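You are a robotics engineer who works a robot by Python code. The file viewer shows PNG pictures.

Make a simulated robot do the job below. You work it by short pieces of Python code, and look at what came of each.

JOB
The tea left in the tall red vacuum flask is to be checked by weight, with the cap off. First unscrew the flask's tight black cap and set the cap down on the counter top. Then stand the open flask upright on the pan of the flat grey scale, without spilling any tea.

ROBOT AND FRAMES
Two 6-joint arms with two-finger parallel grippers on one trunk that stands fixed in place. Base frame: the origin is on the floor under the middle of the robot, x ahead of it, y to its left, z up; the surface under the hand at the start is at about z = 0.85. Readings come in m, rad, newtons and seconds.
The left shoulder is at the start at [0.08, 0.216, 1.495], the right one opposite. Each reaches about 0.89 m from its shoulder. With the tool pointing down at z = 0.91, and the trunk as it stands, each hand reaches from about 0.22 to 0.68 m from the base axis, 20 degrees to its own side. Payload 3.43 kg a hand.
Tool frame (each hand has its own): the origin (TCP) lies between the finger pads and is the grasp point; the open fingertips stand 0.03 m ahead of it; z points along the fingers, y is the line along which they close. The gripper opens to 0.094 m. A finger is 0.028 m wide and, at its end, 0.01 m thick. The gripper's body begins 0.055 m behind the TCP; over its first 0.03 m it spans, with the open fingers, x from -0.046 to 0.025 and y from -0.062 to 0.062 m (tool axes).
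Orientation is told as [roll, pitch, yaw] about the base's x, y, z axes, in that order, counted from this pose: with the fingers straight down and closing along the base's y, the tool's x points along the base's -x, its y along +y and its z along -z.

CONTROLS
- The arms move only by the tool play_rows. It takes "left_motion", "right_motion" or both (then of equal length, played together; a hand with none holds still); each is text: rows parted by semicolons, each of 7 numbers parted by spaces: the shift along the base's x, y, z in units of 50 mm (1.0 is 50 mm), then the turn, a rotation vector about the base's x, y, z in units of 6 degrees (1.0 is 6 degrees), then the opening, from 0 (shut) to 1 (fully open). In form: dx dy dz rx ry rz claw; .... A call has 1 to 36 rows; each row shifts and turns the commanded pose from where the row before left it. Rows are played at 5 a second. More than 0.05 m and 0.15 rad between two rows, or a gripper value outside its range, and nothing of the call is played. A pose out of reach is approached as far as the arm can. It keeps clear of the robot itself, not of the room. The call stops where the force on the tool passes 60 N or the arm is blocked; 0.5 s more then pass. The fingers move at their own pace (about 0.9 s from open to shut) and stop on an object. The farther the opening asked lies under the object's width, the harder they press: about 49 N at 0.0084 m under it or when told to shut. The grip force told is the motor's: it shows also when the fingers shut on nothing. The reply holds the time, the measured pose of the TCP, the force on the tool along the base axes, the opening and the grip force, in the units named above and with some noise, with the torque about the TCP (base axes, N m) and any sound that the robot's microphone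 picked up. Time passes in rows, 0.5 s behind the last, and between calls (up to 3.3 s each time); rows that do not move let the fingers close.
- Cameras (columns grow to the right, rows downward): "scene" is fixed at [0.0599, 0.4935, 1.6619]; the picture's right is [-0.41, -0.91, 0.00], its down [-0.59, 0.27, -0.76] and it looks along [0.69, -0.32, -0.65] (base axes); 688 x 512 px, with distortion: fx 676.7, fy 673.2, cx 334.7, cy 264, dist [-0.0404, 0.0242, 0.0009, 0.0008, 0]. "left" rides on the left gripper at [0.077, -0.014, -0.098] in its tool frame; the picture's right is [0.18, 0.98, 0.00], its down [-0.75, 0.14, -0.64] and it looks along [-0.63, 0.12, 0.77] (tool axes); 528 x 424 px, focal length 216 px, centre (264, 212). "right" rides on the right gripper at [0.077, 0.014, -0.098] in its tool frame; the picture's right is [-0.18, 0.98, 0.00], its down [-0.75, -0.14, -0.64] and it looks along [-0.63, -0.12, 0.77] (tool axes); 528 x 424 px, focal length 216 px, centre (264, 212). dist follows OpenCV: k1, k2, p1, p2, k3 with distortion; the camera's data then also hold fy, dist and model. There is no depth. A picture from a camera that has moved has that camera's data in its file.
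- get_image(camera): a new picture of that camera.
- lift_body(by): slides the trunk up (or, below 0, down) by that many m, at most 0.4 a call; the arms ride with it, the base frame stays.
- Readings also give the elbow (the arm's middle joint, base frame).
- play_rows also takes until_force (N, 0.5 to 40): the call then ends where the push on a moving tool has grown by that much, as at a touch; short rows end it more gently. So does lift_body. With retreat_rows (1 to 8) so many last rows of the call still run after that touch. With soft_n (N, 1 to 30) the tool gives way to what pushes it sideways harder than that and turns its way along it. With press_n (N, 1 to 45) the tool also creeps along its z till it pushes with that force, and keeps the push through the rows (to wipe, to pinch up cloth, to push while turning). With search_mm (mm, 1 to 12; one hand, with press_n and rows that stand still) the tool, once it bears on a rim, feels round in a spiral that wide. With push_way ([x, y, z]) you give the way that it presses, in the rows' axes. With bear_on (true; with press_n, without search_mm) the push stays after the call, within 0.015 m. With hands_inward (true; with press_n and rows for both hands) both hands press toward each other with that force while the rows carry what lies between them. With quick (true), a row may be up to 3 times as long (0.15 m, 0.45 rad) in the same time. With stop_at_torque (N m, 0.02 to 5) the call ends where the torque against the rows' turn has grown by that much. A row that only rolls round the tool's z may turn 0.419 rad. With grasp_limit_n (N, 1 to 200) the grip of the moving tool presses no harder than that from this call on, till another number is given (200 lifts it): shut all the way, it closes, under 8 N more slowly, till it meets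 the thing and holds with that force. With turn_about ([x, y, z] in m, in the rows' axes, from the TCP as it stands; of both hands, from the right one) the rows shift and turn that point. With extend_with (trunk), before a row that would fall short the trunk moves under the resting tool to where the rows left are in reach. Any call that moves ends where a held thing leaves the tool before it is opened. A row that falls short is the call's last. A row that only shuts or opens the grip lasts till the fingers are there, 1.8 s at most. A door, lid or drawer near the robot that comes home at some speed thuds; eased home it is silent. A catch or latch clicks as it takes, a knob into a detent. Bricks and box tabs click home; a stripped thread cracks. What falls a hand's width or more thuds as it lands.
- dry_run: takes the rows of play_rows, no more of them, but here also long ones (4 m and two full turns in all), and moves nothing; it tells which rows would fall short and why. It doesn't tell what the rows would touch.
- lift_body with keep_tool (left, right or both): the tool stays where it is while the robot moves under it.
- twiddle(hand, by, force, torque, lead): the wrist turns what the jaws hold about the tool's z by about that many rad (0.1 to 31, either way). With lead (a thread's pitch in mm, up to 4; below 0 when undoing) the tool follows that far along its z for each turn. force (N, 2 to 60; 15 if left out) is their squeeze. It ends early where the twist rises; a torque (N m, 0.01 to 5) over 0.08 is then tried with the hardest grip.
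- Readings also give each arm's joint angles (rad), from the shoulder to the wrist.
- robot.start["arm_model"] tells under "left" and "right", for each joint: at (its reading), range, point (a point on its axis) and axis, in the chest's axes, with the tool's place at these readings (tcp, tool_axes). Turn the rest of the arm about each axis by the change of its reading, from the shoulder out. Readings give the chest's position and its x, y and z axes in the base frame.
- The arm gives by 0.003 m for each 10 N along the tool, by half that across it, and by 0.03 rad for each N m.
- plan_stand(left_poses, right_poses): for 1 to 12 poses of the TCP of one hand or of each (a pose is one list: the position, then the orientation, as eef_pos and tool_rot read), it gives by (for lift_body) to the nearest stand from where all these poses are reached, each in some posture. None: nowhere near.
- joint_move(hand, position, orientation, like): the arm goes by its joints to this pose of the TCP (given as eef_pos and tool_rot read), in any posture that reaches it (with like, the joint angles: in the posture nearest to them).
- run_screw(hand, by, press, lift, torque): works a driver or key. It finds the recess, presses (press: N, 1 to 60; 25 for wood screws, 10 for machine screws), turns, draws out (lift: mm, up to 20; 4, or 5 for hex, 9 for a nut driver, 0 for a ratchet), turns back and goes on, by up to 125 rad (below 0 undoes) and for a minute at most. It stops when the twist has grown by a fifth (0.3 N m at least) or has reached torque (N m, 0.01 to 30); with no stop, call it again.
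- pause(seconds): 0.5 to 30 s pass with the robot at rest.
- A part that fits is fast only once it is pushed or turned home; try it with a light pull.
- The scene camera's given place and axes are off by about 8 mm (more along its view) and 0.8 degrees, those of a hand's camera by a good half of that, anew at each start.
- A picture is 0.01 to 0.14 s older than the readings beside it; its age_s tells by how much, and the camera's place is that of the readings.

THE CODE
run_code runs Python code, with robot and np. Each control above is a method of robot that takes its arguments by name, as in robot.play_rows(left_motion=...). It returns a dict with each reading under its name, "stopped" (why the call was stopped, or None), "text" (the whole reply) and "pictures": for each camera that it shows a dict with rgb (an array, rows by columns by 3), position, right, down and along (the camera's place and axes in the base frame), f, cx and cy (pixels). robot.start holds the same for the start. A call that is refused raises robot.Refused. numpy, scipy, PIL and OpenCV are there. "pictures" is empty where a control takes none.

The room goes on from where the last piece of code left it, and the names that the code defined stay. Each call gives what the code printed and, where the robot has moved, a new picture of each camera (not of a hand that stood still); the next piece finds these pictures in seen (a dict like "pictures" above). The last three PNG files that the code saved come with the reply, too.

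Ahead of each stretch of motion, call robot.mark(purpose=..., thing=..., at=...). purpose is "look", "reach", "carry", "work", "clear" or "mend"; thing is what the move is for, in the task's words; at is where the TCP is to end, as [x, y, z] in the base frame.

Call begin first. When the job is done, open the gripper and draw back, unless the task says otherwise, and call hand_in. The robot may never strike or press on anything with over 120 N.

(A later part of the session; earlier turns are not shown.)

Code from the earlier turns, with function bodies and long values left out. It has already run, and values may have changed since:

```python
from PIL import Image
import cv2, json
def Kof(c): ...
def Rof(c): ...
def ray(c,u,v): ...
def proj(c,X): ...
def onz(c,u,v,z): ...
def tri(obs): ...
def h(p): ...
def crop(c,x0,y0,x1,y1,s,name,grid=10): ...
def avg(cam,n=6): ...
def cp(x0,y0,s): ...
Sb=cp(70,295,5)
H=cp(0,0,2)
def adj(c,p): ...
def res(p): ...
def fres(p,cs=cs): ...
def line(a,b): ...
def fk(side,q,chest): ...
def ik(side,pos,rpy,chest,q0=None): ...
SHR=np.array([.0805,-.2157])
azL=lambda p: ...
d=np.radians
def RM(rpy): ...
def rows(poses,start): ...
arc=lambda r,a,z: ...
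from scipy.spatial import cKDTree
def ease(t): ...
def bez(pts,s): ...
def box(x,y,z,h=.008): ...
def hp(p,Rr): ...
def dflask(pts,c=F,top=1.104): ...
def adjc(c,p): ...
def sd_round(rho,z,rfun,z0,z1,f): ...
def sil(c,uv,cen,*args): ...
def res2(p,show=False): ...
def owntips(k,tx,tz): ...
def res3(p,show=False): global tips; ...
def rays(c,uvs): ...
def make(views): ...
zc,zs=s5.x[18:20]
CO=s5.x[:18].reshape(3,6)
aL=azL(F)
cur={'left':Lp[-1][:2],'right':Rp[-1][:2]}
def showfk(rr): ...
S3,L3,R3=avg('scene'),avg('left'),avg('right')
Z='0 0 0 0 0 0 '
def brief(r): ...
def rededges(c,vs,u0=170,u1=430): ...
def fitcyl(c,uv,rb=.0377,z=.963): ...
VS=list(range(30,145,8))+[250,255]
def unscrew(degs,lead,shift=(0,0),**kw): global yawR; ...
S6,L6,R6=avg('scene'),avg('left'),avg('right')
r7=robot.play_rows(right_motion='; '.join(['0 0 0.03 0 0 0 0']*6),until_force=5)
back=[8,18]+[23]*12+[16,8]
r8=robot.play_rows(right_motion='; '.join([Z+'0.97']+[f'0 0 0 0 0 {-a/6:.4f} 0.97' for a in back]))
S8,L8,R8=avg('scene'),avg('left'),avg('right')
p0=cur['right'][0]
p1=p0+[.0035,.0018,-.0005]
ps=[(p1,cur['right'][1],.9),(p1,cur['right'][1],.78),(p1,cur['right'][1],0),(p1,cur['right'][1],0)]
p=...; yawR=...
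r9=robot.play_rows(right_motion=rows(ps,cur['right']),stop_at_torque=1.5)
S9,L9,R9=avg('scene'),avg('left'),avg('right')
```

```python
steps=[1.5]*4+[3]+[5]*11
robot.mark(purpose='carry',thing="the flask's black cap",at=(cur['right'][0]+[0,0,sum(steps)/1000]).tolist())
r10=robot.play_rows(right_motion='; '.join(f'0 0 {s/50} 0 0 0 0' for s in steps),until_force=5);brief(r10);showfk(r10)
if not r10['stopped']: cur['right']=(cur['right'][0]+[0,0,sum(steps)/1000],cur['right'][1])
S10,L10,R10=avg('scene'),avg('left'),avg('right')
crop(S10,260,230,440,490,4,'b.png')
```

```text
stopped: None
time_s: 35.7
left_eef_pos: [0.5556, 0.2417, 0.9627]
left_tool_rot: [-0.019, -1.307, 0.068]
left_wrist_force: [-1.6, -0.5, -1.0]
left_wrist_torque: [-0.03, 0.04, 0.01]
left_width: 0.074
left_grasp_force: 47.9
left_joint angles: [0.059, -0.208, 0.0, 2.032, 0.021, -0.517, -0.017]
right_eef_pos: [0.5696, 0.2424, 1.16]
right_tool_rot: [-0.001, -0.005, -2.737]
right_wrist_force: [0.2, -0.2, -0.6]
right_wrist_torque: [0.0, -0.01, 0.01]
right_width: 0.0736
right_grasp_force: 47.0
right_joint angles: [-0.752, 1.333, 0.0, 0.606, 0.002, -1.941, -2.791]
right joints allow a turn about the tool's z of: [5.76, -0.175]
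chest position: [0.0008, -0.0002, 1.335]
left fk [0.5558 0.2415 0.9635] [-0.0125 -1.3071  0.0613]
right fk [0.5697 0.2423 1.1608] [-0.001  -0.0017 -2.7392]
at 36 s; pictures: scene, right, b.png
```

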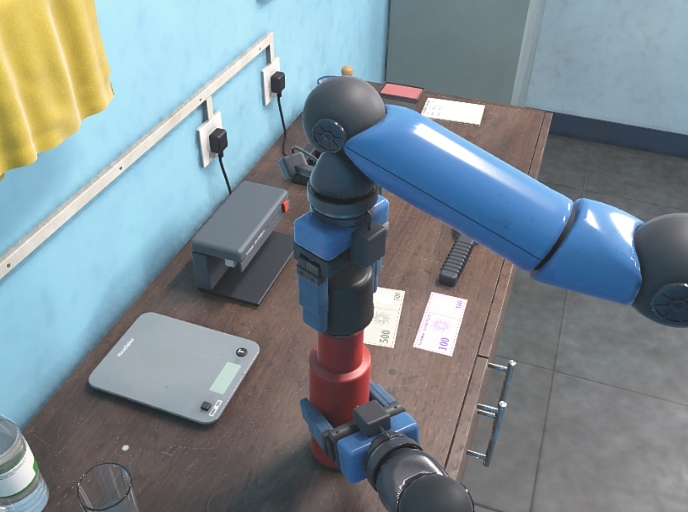

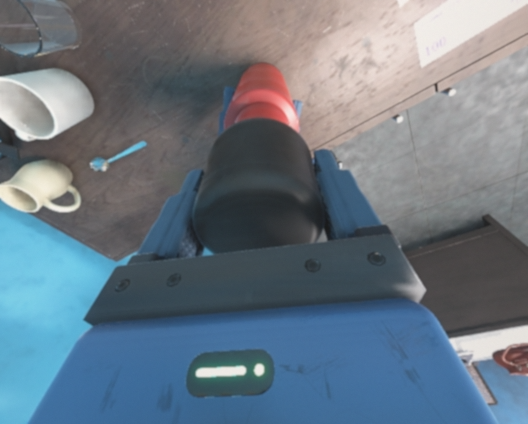

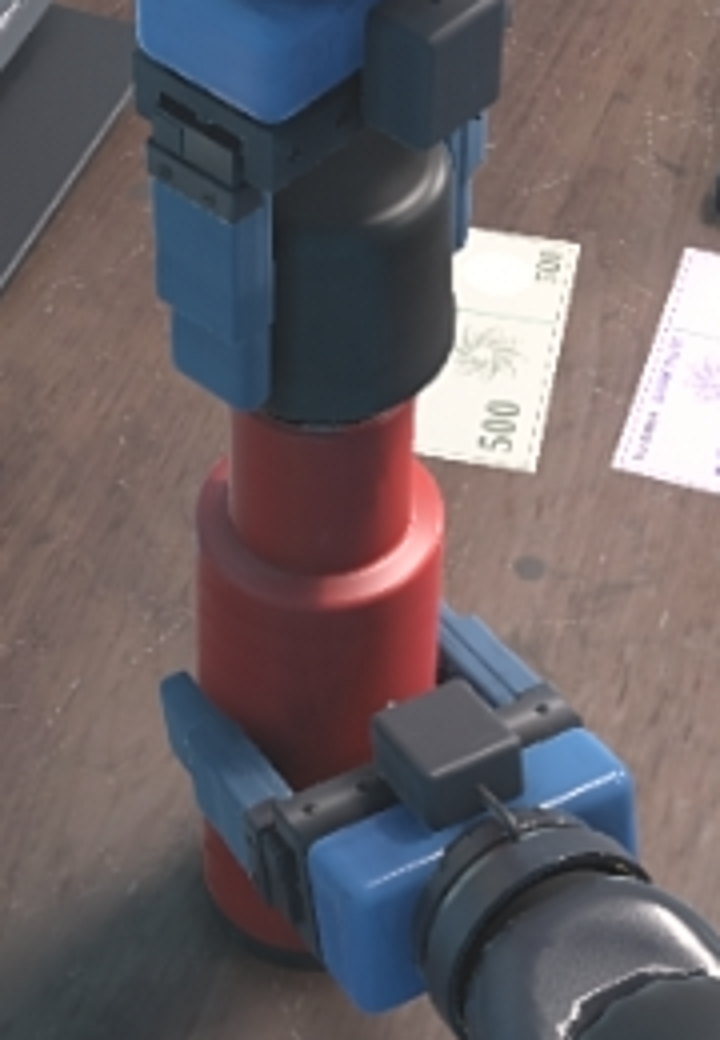

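```python
Sx=adjc(S10,CO[0])
print('notes',[onz(Sx,*u,zc)[:2] for u in[(394,347),(413,347),(451,356)]],'edge',onz(Sx,*H(862,1020),zc),onz(Sx,*H(943,745),zc))
CP=np.array([.612,.105])
p0=cur['right'][0];r0=np.linalg.norm(p0[:2]-SHR);a0=np.arctan2(*(p0[:2]-SHR)[::-1]);rc=np.linalg.norm(CP-SHR);ac=np.arctan2(*(CP-SHR)[::-1])
N=20;Rp=[];y0=yawR
LH=hp(np.array([.556,.2417,.963]),cur['left'][1])
for i in range(1,N+1):
    sa=ease(i/11);sz=ease((i-6)/14);sr=ease((i-6)/11)
    z=p0[2]+.01*ease(i/3)+(.906-p0[2]-.01)*sz
    Rp.append((arc(r0+(rc-r0)*sr,a0+(ac-a0)*sa,z),RM([0,0,y0+(d(135)-y0)*ease(i/14)]),0))
    b=hp(*Rp[-1][:2]);print(i,Rp[-1][0].round(3),round(cKDTree(LH).query(b)[0].min(),3),round(dflask(b,np.array([.569,.243]),1.112),3),round(np.linalg.norm(Rp[-1][0][:2]-[.569,.243]),3))
rm=rows(Rp,cur['right']);print(robot.dry_run(right_motion=rm+'; 0 0 -0.6 0 0 0 0')['text'])
im=S10['rgb'].copy();th=np.linspace(0,6.3,60)
cv2.polylines(im,[proj(Sx,np.c_[CP[0]+.037*np.cos(th),CP[1]+.037*np.sin(th),zc+0*th]).round().astype(np.int32)],True,(0,255,0))
cor=[]
e=[line(Sb(430,90),Sb(900,222)),line(Sb(935,305),Sb(745,595)),line(Sb(650,630),Sb(130,463)),line(Sb(103,398),Sb(350,105))]
for i in range(4):
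    q=np.cross(e[i],e[(i+1)%4]);cor.append(onz(Sx,*(q[:2]/q[2]),zs))
cor=np.array(cor);print(cor,cor.mean(0));ax=(cor[2]+cor[3]-cor[0]-cor[1])[:2];ax/=np.linalg.norm(ax)
SC=cor.mean(0)[:2]+.010*ax;print(SC,'display edge',(onz(Sx,*Sb(742,404),zs)[:2]-cor.mean(0)[:2])@ax)
cv2.polylines(im,[proj(Sx,np.c_[SC[0]+.038*np.cos(th),SC[1]+.038*np.sin(th),zs+0*th]).round().astype(np.int32)],True,(255,0,0))
Image.fromarray(im).resize((1376,1024)).save('a.png')
```

```text
notes [array([0.7085, 0.0793]), array([0.6959, 0.0514]), array([0.6541, 0.006 ])] edge [0.4373 0.1725 0.8515] [ 0.6122 -0.0045  0.8515]
1 [0.572 0.24  1.163] 0.113 0.021 0.004
2 [0.578 0.234 1.168] 0.12 0.026 0.013
3 [0.587 0.224 1.17 ] 0.127 0.028 0.026
4 [0.597 0.211 1.17 ] 0.133 0.028 0.043
5 [0.609 0.197 1.17 ] 0.142 0.028 0.061
6 [0.621 0.181 1.17 ] 0.151 0.028 0.081
7 [0.63  0.166 1.166] 0.156 0.032 0.099
8 [0.637 0.15  1.156] 0.154 0.042 0.115
9 [0.64  0.136 1.139] 0.147 0.056 0.128
10 [0.64  0.126 1.118] 0.134 0.068 0.137
11 [0.636 0.12  1.093] 0.114 0.055 0.141
12 [0.63  0.116 1.066] 0.092 0.045 0.141
13 [0.625 0.113 1.038] 0.073 0.044 0.142
14 [0.62 0.11 1.01] 0.06 0.042 0.143
15 [0.616 0.107 0.983] 0.057 0.041 0.144
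16 [0.613 0.106 0.958] 0.05 0.04 0.144
17 [0.612 0.105 0.937] 0.033 0.04 0.145
18 [0.612 0.105 0.921] 0.024 0.04 0.145
19 [0.612 0.105 0.91 ] 0.023 0.04 0.145
20 [0.612 0.105 0.906] 0.023 0.04 0.145
every row is in reach
[[0.7846 0.2706 0.8701]
 [0.6687 0.3926 0.8701]
 [0.8191 0.5458 0.8701]
 [0.9382 0.4262 0.8701]] [0.8026 0.4088 0.8701]
[0.8097 0.4159] display edge -0.07270376531627397
at 36 s; pictures: scene, a.png
```

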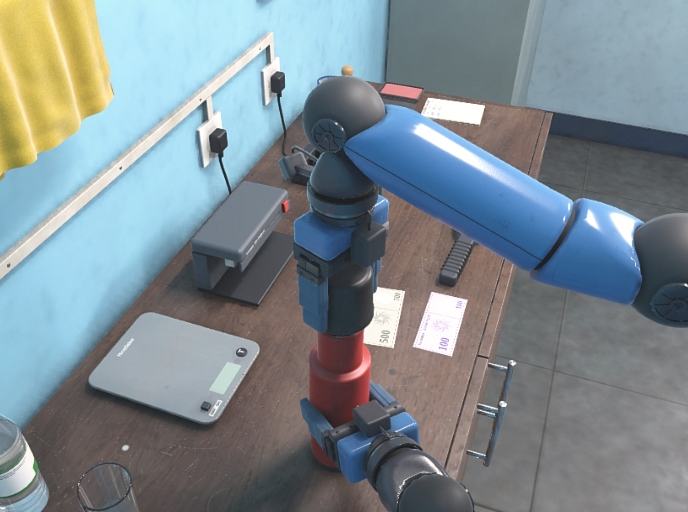

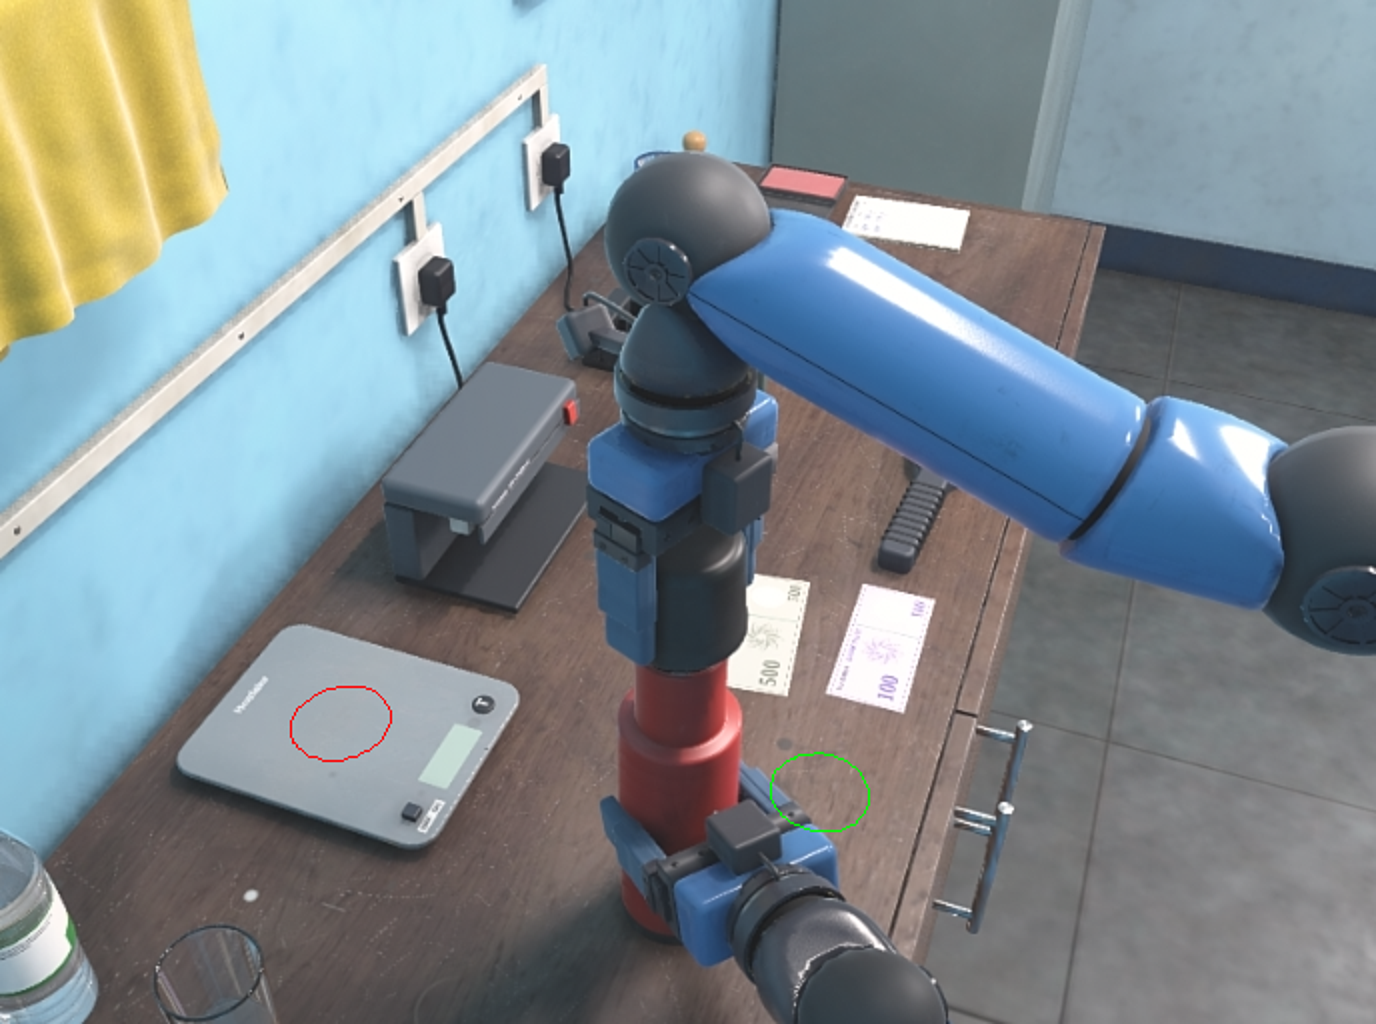

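```python
CP=np.array([.627,.098]);rc=np.linalg.norm(CP-SHR);ac=np.arctan2(*(CP-SHR)[::-1]);Rp=[]
for i in range(1,N+1):
    sa=ease(i/11);sz=ease((i-6)/14);sr=ease((i-6)/11)
    z=p0[2]+.01*ease(i/3)+(.906-p0[2]-.01)*sz
    Rp.append((arc(r0+(rc-r0)*sr,a0+(ac-a0)*sa,z),RM([0,0,y0+(d(130)-y0)*ease(i/14)]),0))
rm=rows(Rp,cur['right']);t=robot.dry_run(right_motion=rm+'; 0 0 -0.5 0 0 0 0')['text'];print(t)
if t.startswith('every'):
    robot.mark(purpose='carry',thing="the flask's black cap",at=[*CP,.8925])
    r11=robot.play_rows(right_motion=rm);brief(r11);cur['right']=Rp[-1][:2];yawR=d(130)
    if not r11['stopped'] and abs(r11['right_wrist_force'][2])<4:
        r12=robot.play_rows(right_motion='; '.join(['0 0 -0.04 0 0 0 0']*13),until_force=3);brief(r12);showfk(r12)
```

```text
every row is in reach
stopped: None
time_s: 40.0
left_eef_pos: [0.5556, 0.2417, 0.9627]
left_tool_rot: [-0.019, -1.307, 0.068]
left_wrist_force: [-0.2, -0.3, -0.2]
left_wrist_torque: [-0.04, 0.03, 0.01]
left_width: 0.074
left_grasp_force: 48.0
left_joint angles: [0.059, -0.208, 0.0, 2.032, 0.021, -0.517, -0.017]
right_eef_pos: [0.6249, 0.0988, 0.9066]
right_tool_rot: [0.003, 0.002, 2.269]
right_wrist_force: [0.6, 0.3, -0.4]
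right_wrist_torque: [-0.03, -0.02, 0.0]
right_width: 0.0736
right_grasp_force: 47.6
right_joint angles: [-0.522, 0.929, 0.0, 0.646, 0.0, -1.578, -1.745]
right joints allow a turn about the tool's z of: [4.712, -1.222]
chest position: [0.0008, -0.0002, 1.335]
stopped: stopped in row 11 (right hand): the force on the tool changed by as much as was asked; the commanded pose now lies on the row's line, as far along as the tool got
time_s: 42.7
left_eef_pos: [0.5556, 0.2418, 0.9627]
left_tool_rot: [-0.019, -1.307, 0.068]
left_wrist_force: [-0.6, -0.3, 0.4]
left_wrist_torque: [-0.06, 0.04, 0.01]
left_width: 0.074
left_grasp_force: 48.4
left_joint angles: [0.059, -0.208, 0.0, 2.032, 0.023, -0.517, -0.017]
right_eef_pos: [0.6271, 0.0986, 0.8902]
right_tool_rot: [0.003, 0.002, 2.269]
right_wrist_force: [0.2, -1.3, -0.1]
right_wrist_torque: [0.02, -0.01, -0.03]
right_width: 0.0736
right_grasp_force: 47.6
right_joint angles: [-0.52, 0.951, 0.0, 0.546, 0.0, -1.501, -1.749]
right joints allow a turn about the tool's z of: [4.712, -1.222]
chest position: [0.0008, -0.0003, 1.3349]
stopped in row 11 (right hand): the force on the tool changed by as much as was asked; the commanded pose now lies on the row's line, as far along as the tool got
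left fk [0.5558 0.2413 0.9634] [-0.0199 -1.3071  0.068 ]
right fk [0.6271 0.0971 0.8896] [ 0.0037 -0.      2.2692]
at 43 s; pictures: scene, right
```

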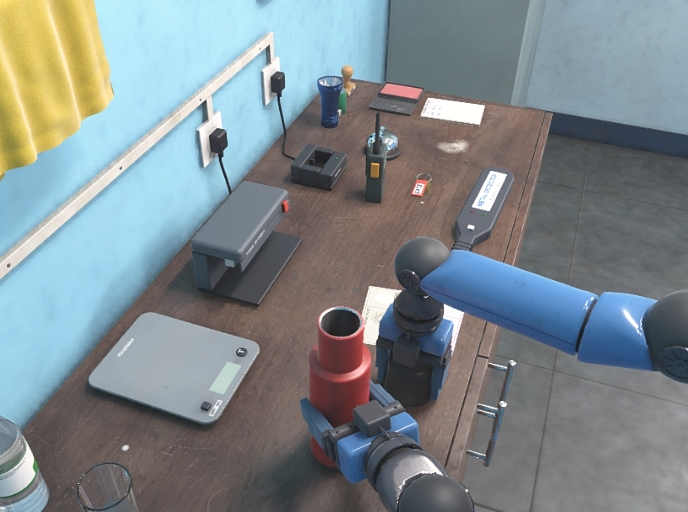

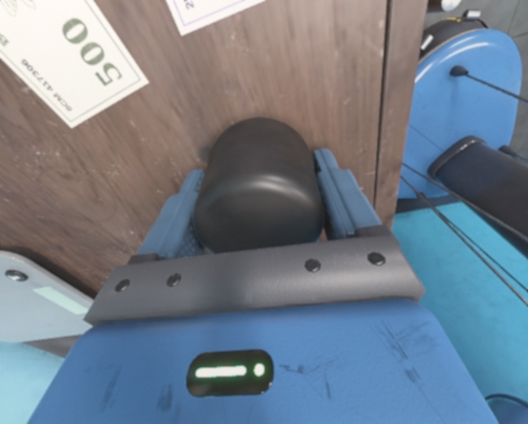

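```python
p0=np.array([.627,.098,.890]);Q=RM([0,0,yawR]);cur['right']=(p0,Q);pe=np.array([.635,.01,1.03])
robot.mark(purpose='clear',thing="the flask's black cap",at=pe.tolist())
Rp=[(p0,Q,1)]+[(bez([p0,p0+[0,0,.09],p0+[0,0,.125],p0+[0,0,.135],pe],ease(i/12)),Q,1) for i in range(1,13)]
print(max(np.linalg.norm(Rp[i+1][0]-Rp[i][0]) for i in range(12)))
r13=robot.play_rows(right_motion=rows(Rp,cur['right']));brief(r13);cur['right']=Rp[-1][:2]
S13,L13,R13=avg('scene'),avg('left'),avg('right')
print(fitcyl(adjc(L13,CO[1]),rededges(L13,VS)))
crop(S13,280,280,470,500,4,'b.png');Image.fromarray(L13['rgb']).save('a.png')
```

```text
0.02455551187614544
stopped: None
time_s: 46.0
left_eef_pos: [0.5556, 0.2418, 0.9627]
left_tool_rot: [-0.019, -1.309, 0.068]
left_wrist_force: [0.4, 0.5, -0.6]
left_wrist_torque: [-0.04, 0.01, 0.02]
left_width: 0.074
left_grasp_force: 48.5
left_joint angles: [0.059, -0.208, 0.0, 2.032, 0.021, -0.515, -0.017]
right_eef_pos: [0.6353, 0.0237, 1.026]
right_tool_rot: [0.001, 0.002, 2.269]
right_wrist_force: [0.4, 0.4, 0.6]
right_wrist_torque: [-0.02, 0.01, 0.0]
right_width: 0.0934
right_grasp_force: 0.1
right_joint angles: [-0.407, 0.876, 0.0, 1.133, 0.0, -2.011, -1.862]
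right hand out of reach, approached as far as the arm can: row 12 (row 12: joint 5 at its end (1 is at the shoulder); short by 0.009 m and 0.0 rad)
right joints allow a turn about the tool's z of: [4.712, -1.047]
chest position: [0.0008, -0.0001, 1.335]
(array([ 0.5704,  0.2438,  0.0258, -0.0002]), np.float64(0.2747570129951356))
at 46 s; pictures: scene, right, b.png, a.png
```

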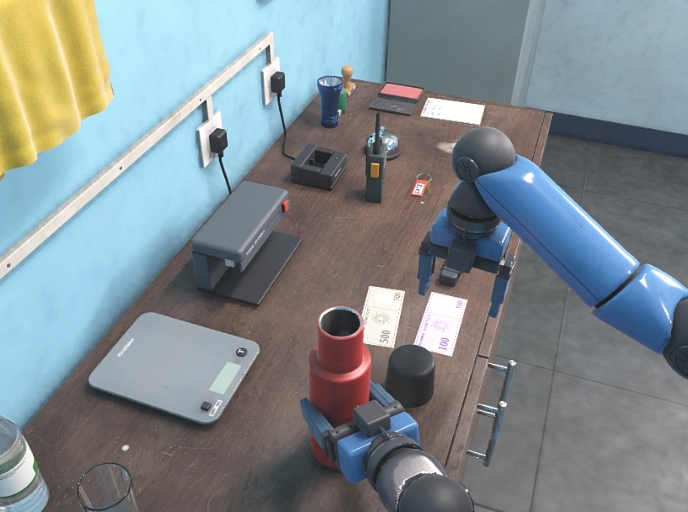

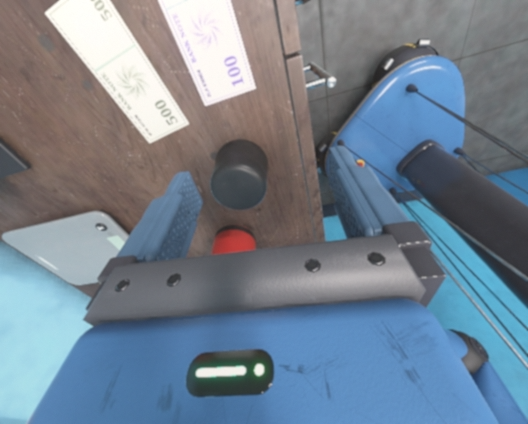

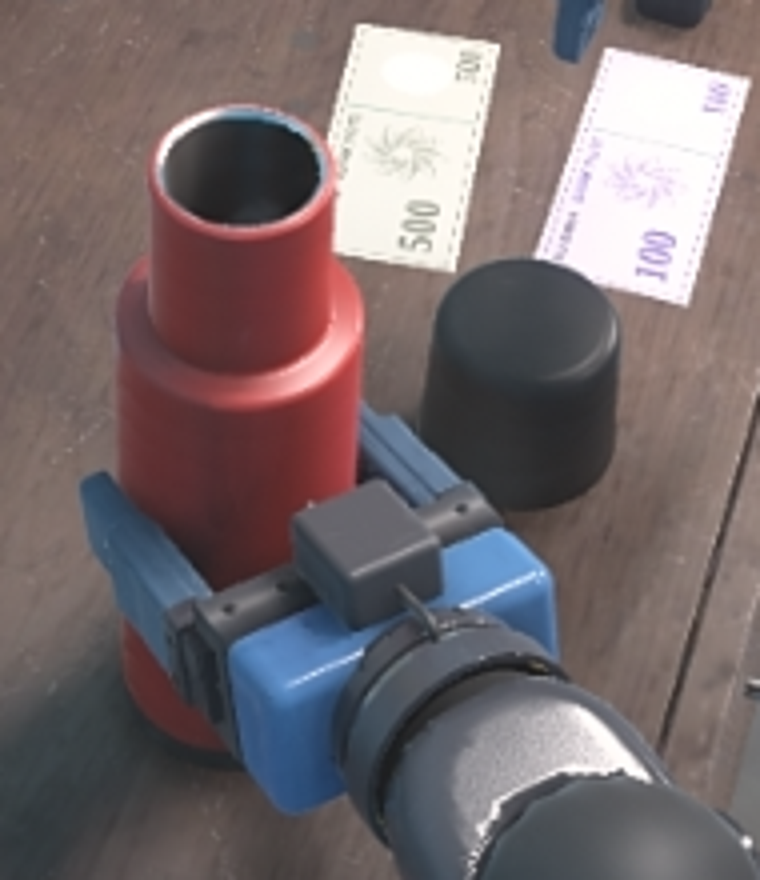

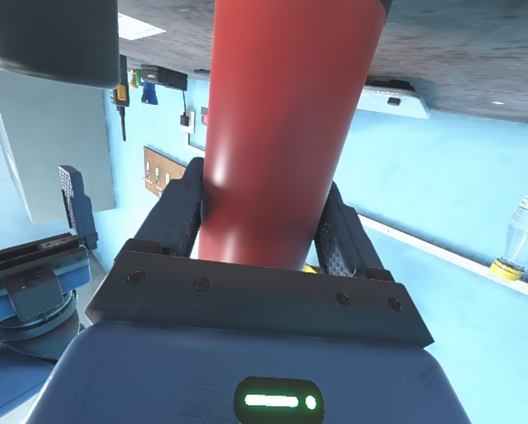

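```python
SC=cor.mean(0)[:2]+.007*ax
aS=azL(SC);uS=np.array([np.cos(aS),np.sin(aS)]);nS=np.array([-uS[1],uS[0]])
p0=np.array([.5558,.2415,.963]);cur['left']=(p0,RM([0,d(-75),aL]))
PL=np.array([*(SC-.013*uS-.001*nS),.963+.019]);pe=PL+[0,0,.016]
N=24;Lp=[]
for i in range(1,N+1):
    s=ease((i-3)/20);xy=p0[:2]+(pe[:2]-p0[:2])*s
    z=p0[2]+.055*ease(i/8)+(pe[2]-p0[2]-.055)*ease((i-18)/6)
    Lp.append((np.array([*xy,z]),RM([0,d(-75),aL+azL(xy)-azL(p0)]),0))
lm=rows(Lp,cur['left']);t=robot.dry_run(left_motion=lm+'; 0 0 -0.5 0 0 0 0')['text'];print(t,PL)
if t.startswith('every'):
    robot.mark(purpose='carry',thing='the open flask',at=PL.tolist())
    r14=robot.play_rows(left_motion=lm);brief(r14);showfk(r14);cur['left']=Lp[-1][:2]
    S14,L14=avg('scene'),avg('left')
    print(fitcyl(adjc(L14,CO[1]),rededges(L14,VS),z=pe[2]),SC)
```

```text
every row is in reach [0.7953 0.4094 0.982 ]
stopped: None
time_s: 51.8
left_eef_pos: [0.795, 0.4115, 0.999]
left_tool_rot: [-0.021, -1.303, 0.279]
left_wrist_force: [-0.6, -0.3, -6.4]
left_wrist_torque: [-0.01, 0.11, -0.01]
left_width: 0.0739
left_grasp_force: 47.8
left_joint angles: [0.269, 0.555, 0.0, 1.157, 0.031, -0.408, -0.026]
right_eef_pos: [0.6366, 0.0255, 1.0266]
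right_tool_rot: [0.003, 0.002, 2.269]
right_wrist_force: [1.2, 0.9, 0.6]
right_wrist_torque: [-0.02, 0.0, 0.01]
right_width: 0.0934
right_grasp_force: 0.0
right_joint angles: [-0.408, 0.876, 0.0, 1.133, 0.0, -2.011, -1.861]
left joints allow a turn about the tool's z of: [2.967, -2.967]
chest position: [0.0016, 0.0012, 1.3348]
left fk [0.7944 0.4097 1.0009] [-0.019  -1.3042  0.276 ]
right fk [0.6358 0.0243 1.0278] [0.0017 0.0001 2.2693]
(array([0.8091, 0.4139, 0.0186, 0.0045]), np.float64(0.11012555648499057)) [0.8076 0.4138]
at 52 s; pictures: scene, left
```

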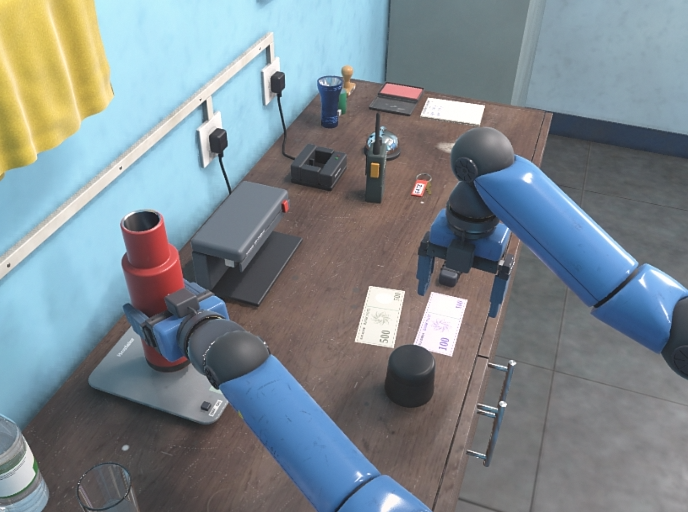

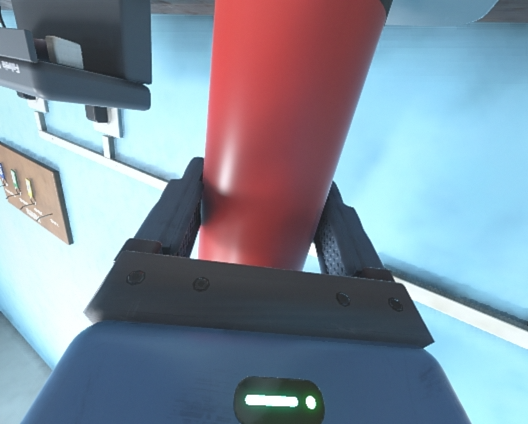

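```python
robot.mark(purpose='carry',thing='the open flask',at=PL.tolist())
r15=robot.play_rows(left_motion='; '.join(['0 0 -0.06 0 0 0 0']*4+['0 0 -0.025 0 0 0 0']*12),until_force=5);brief(r15);showfk(r15)
S15,L15=avg('scene'),avg('left')
print(fitcyl(adjc(L15,CO[1]),rededges(L15,VS),z=.982));crop(S15,70,195,290,440,4,'b.png')
```

```text
stopped: stopped in row 13 (left hand): the force on the tool changed by as much as was asked; the commanded pose now lies on the row's line, as far along as the tool got
time_s: 54.9
left_eef_pos: [0.7937, 0.4087, 0.981]
left_tool_rot: [-0.017, -1.311, 0.276]
left_wrist_force: [0.7, -0.3, -2.8]
left_wrist_torque: [-0.03, -0.04, 0.02]
left_width: 0.0739
left_grasp_force: 48.0
left_joint angles: [0.267, 0.553, 0.0, 1.098, 0.03, -0.34, -0.026]
right_eef_pos: [0.6361, 0.0254, 1.0267]
right_tool_rot: [0.001, 0.002, 2.269]
right_wrist_force: [-0.7, -0.5, -0.3]
right_wrist_torque: [-0.01, 0.03, 0.0]
right_width: 0.0934
right_grasp_force: 0.0
right_joint angles: [-0.408, 0.876, 0.0, 1.133, 0.0, -2.011, -1.861]
left joints allow a turn about the tool's z of: [2.967, -2.967]
chest position: [0.0009, -0.0002, 1.3353]
stopped in row 13 (left hand): the force on the tool changed by as much as was asked; the commanded pose now lies on the row's line, as far along as the tool got
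left fk [0.7944 0.4087 0.9828] [-0.0162 -1.3111  0.2735]
right fk [0.6358 0.0243 1.0283] [0.0017 0.0001 2.2693]
(array([0.8086, 0.4122, 0.0233, 0.005 ]), np.float64(0.11496434623026493))
at 55 s; pictures: scene, left, b.png
```

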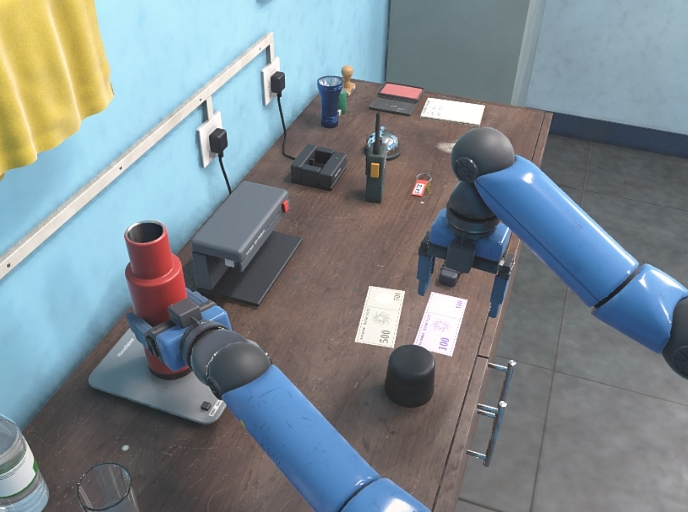

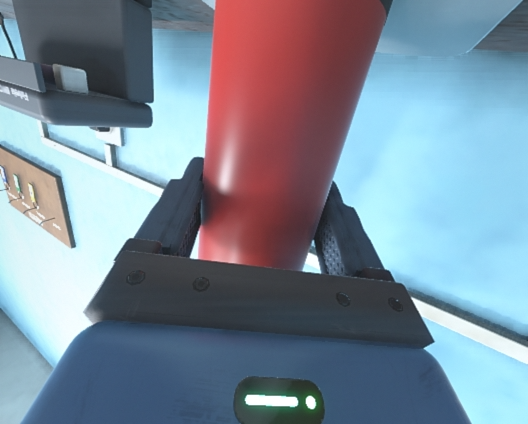

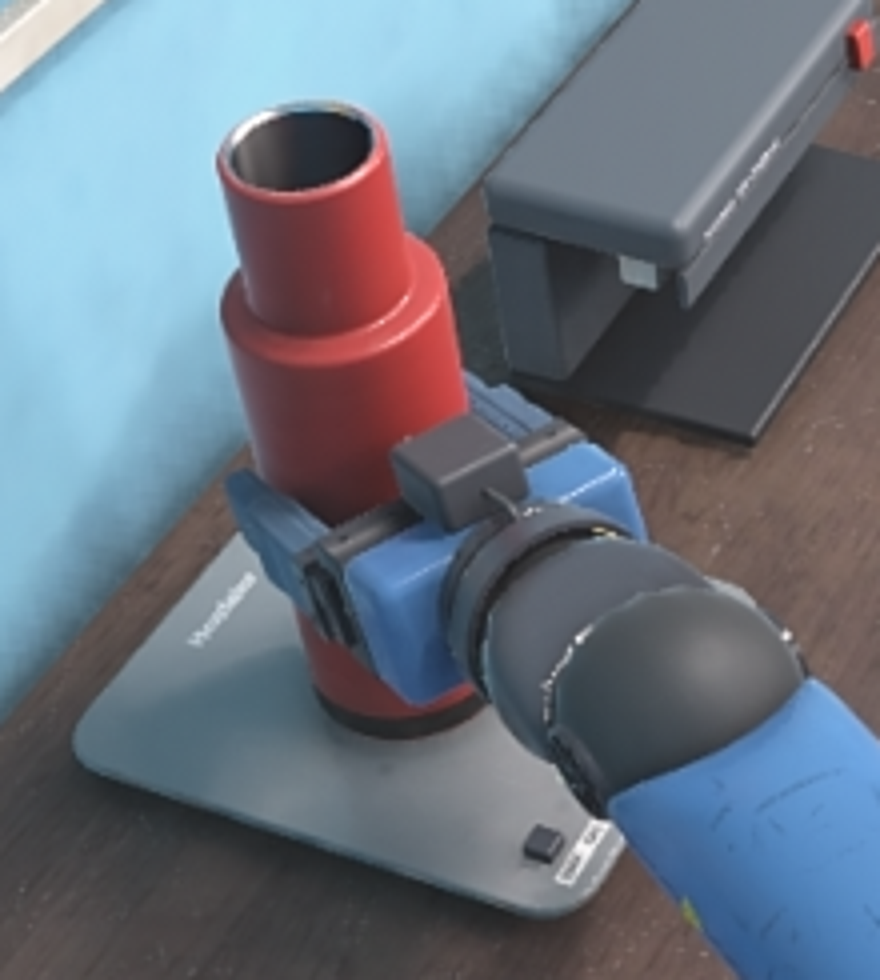

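```python
p0=np.array([.794,.4087,.9815]);Q=cur['left'][1];cur['left']=(p0,Q);u=np.array([np.cos(.259),np.sin(.259),0])
p1=p0-[0,0,.0007];pe=p0-.17*u+[0,0,.05]
Lp=[(p1,Q,0),(p1,Q,.84),(p1,Q,1)]+[(bez([p1,p1-.08*u+[0,0,.012],pe],ease(i/10)),Q,1) for i in range(1,11)]
lm=rows(Lp,cur['left']);t=robot.dry_run(left_motion=lm)['text'];print(t)
if t.startswith('every'):
    robot.mark(purpose='clear',thing='the open flask',at=pe.tolist())
    r16=robot.play_rows(left_motion=lm);brief(r16)
    S16,L16=avg('scene'),avg('left')
    Image.fromarray(S16['rgb']).resize((1376,1024),Image.BICUBIC).save('a.png');crop(L16,150,0,400,260,4,'b.png')
```

```text
every row is in reach
stopped: None
time_s: 59.3
left_eef_pos: [0.6308, 0.3661, 1.0311]
left_tool_rot: [-0.021, -1.309, 0.277]
left_wrist_force: [-0.3, 0.6, 0.1]
left_wrist_torque: [-0.03, -0.04, -0.01]
left_width: 0.094
left_grasp_force: 0.0
left_joint angles: [0.272, 0.094, 0.0, 1.93, 0.024, -0.717, -0.017]
right_eef_pos: [0.6352, 0.0257, 1.0275]
right_tool_rot: [0.001, 0.002, 2.269]
right_wrist_force: [-0.1, 0.1, -0.4]
right_wrist_torque: [0.01, 0.01, -0.02]
right_width: 0.0934
right_grasp_force: 0.2
right_joint angles: [-0.408, 0.876, 0.0, 1.133, 0.0, -2.011, -1.861]
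left joints allow a turn about the tool's z of: [2.967, -2.967]
chest position: [0.0007, 0.0004, 1.336]
at 59 s; pictures: scene, left, a.png, b.png
```

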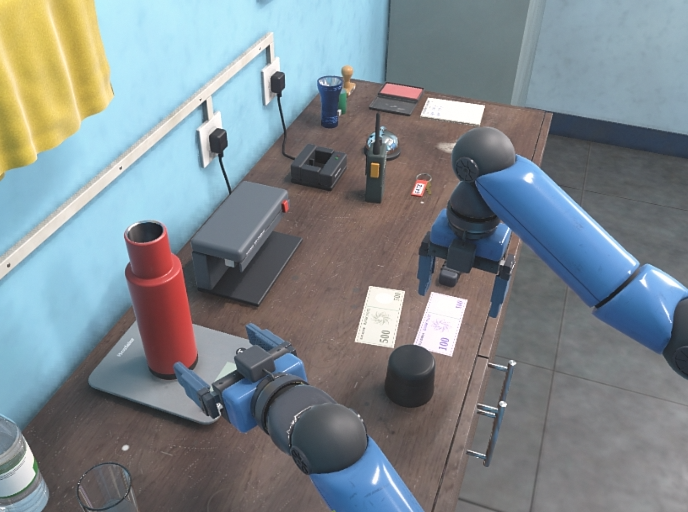

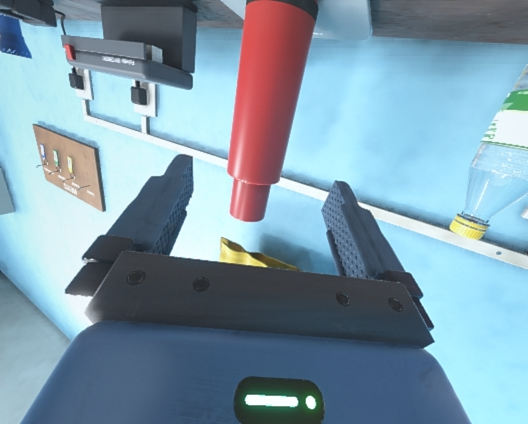

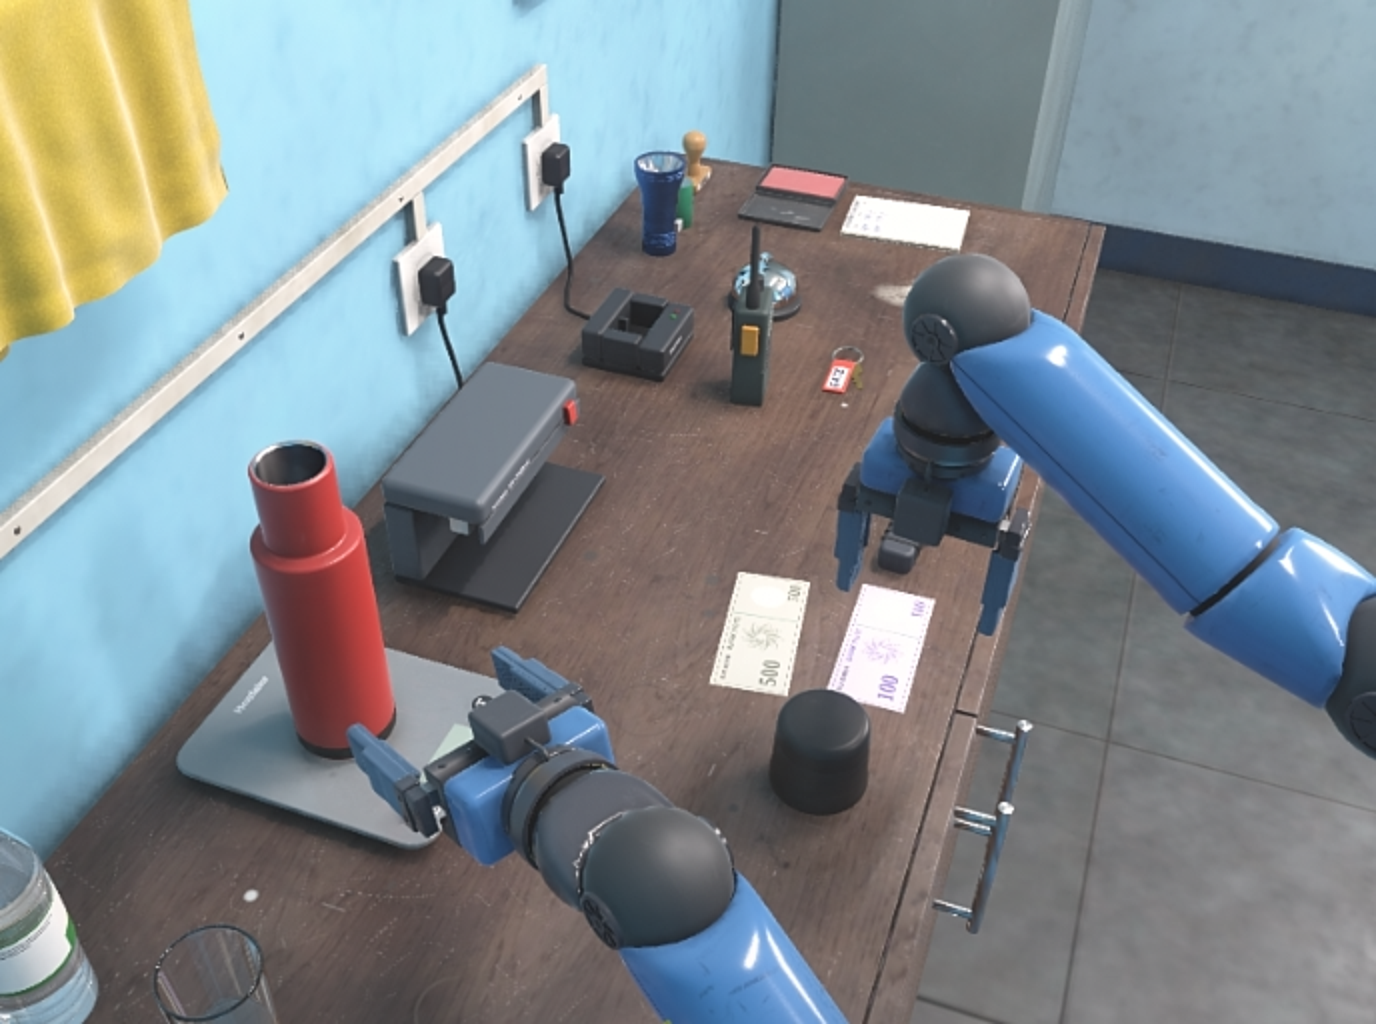

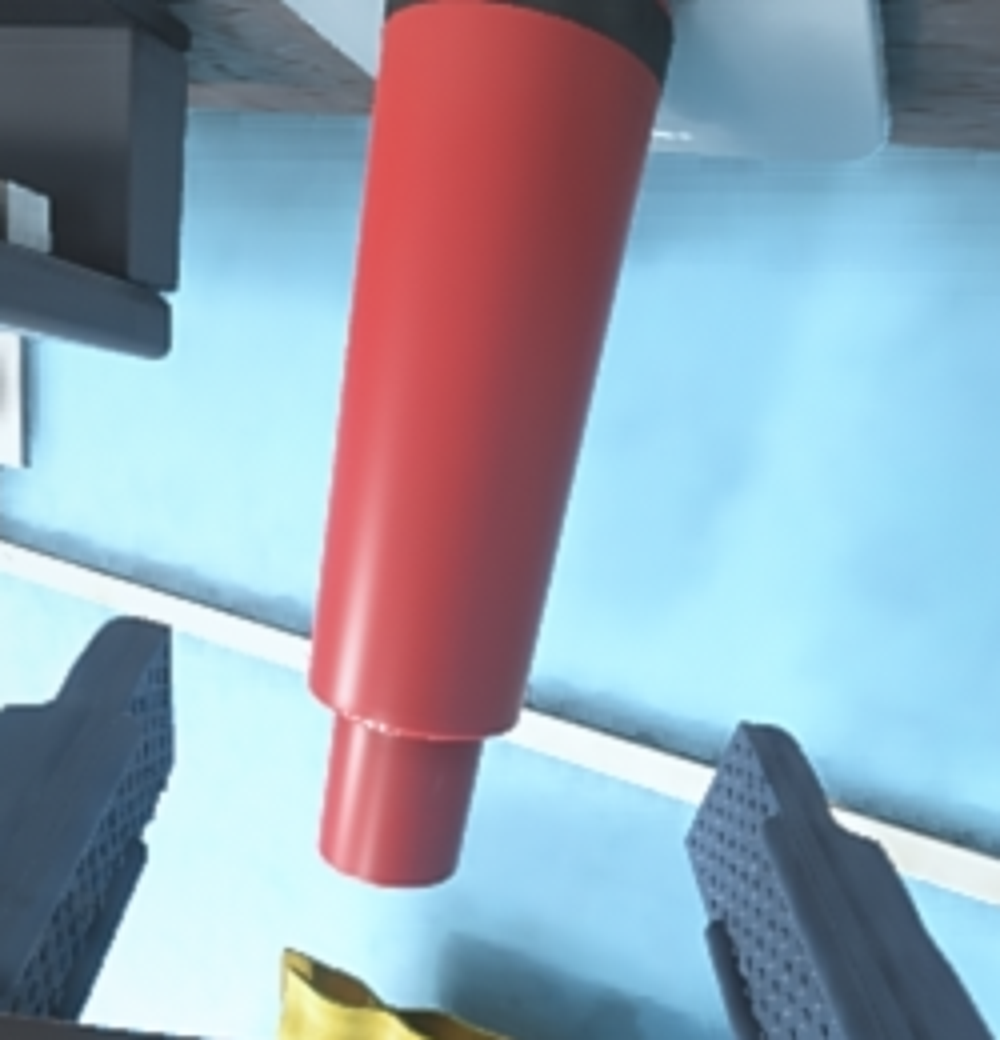

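Request:
hand_in()

```text
Handed in.
```

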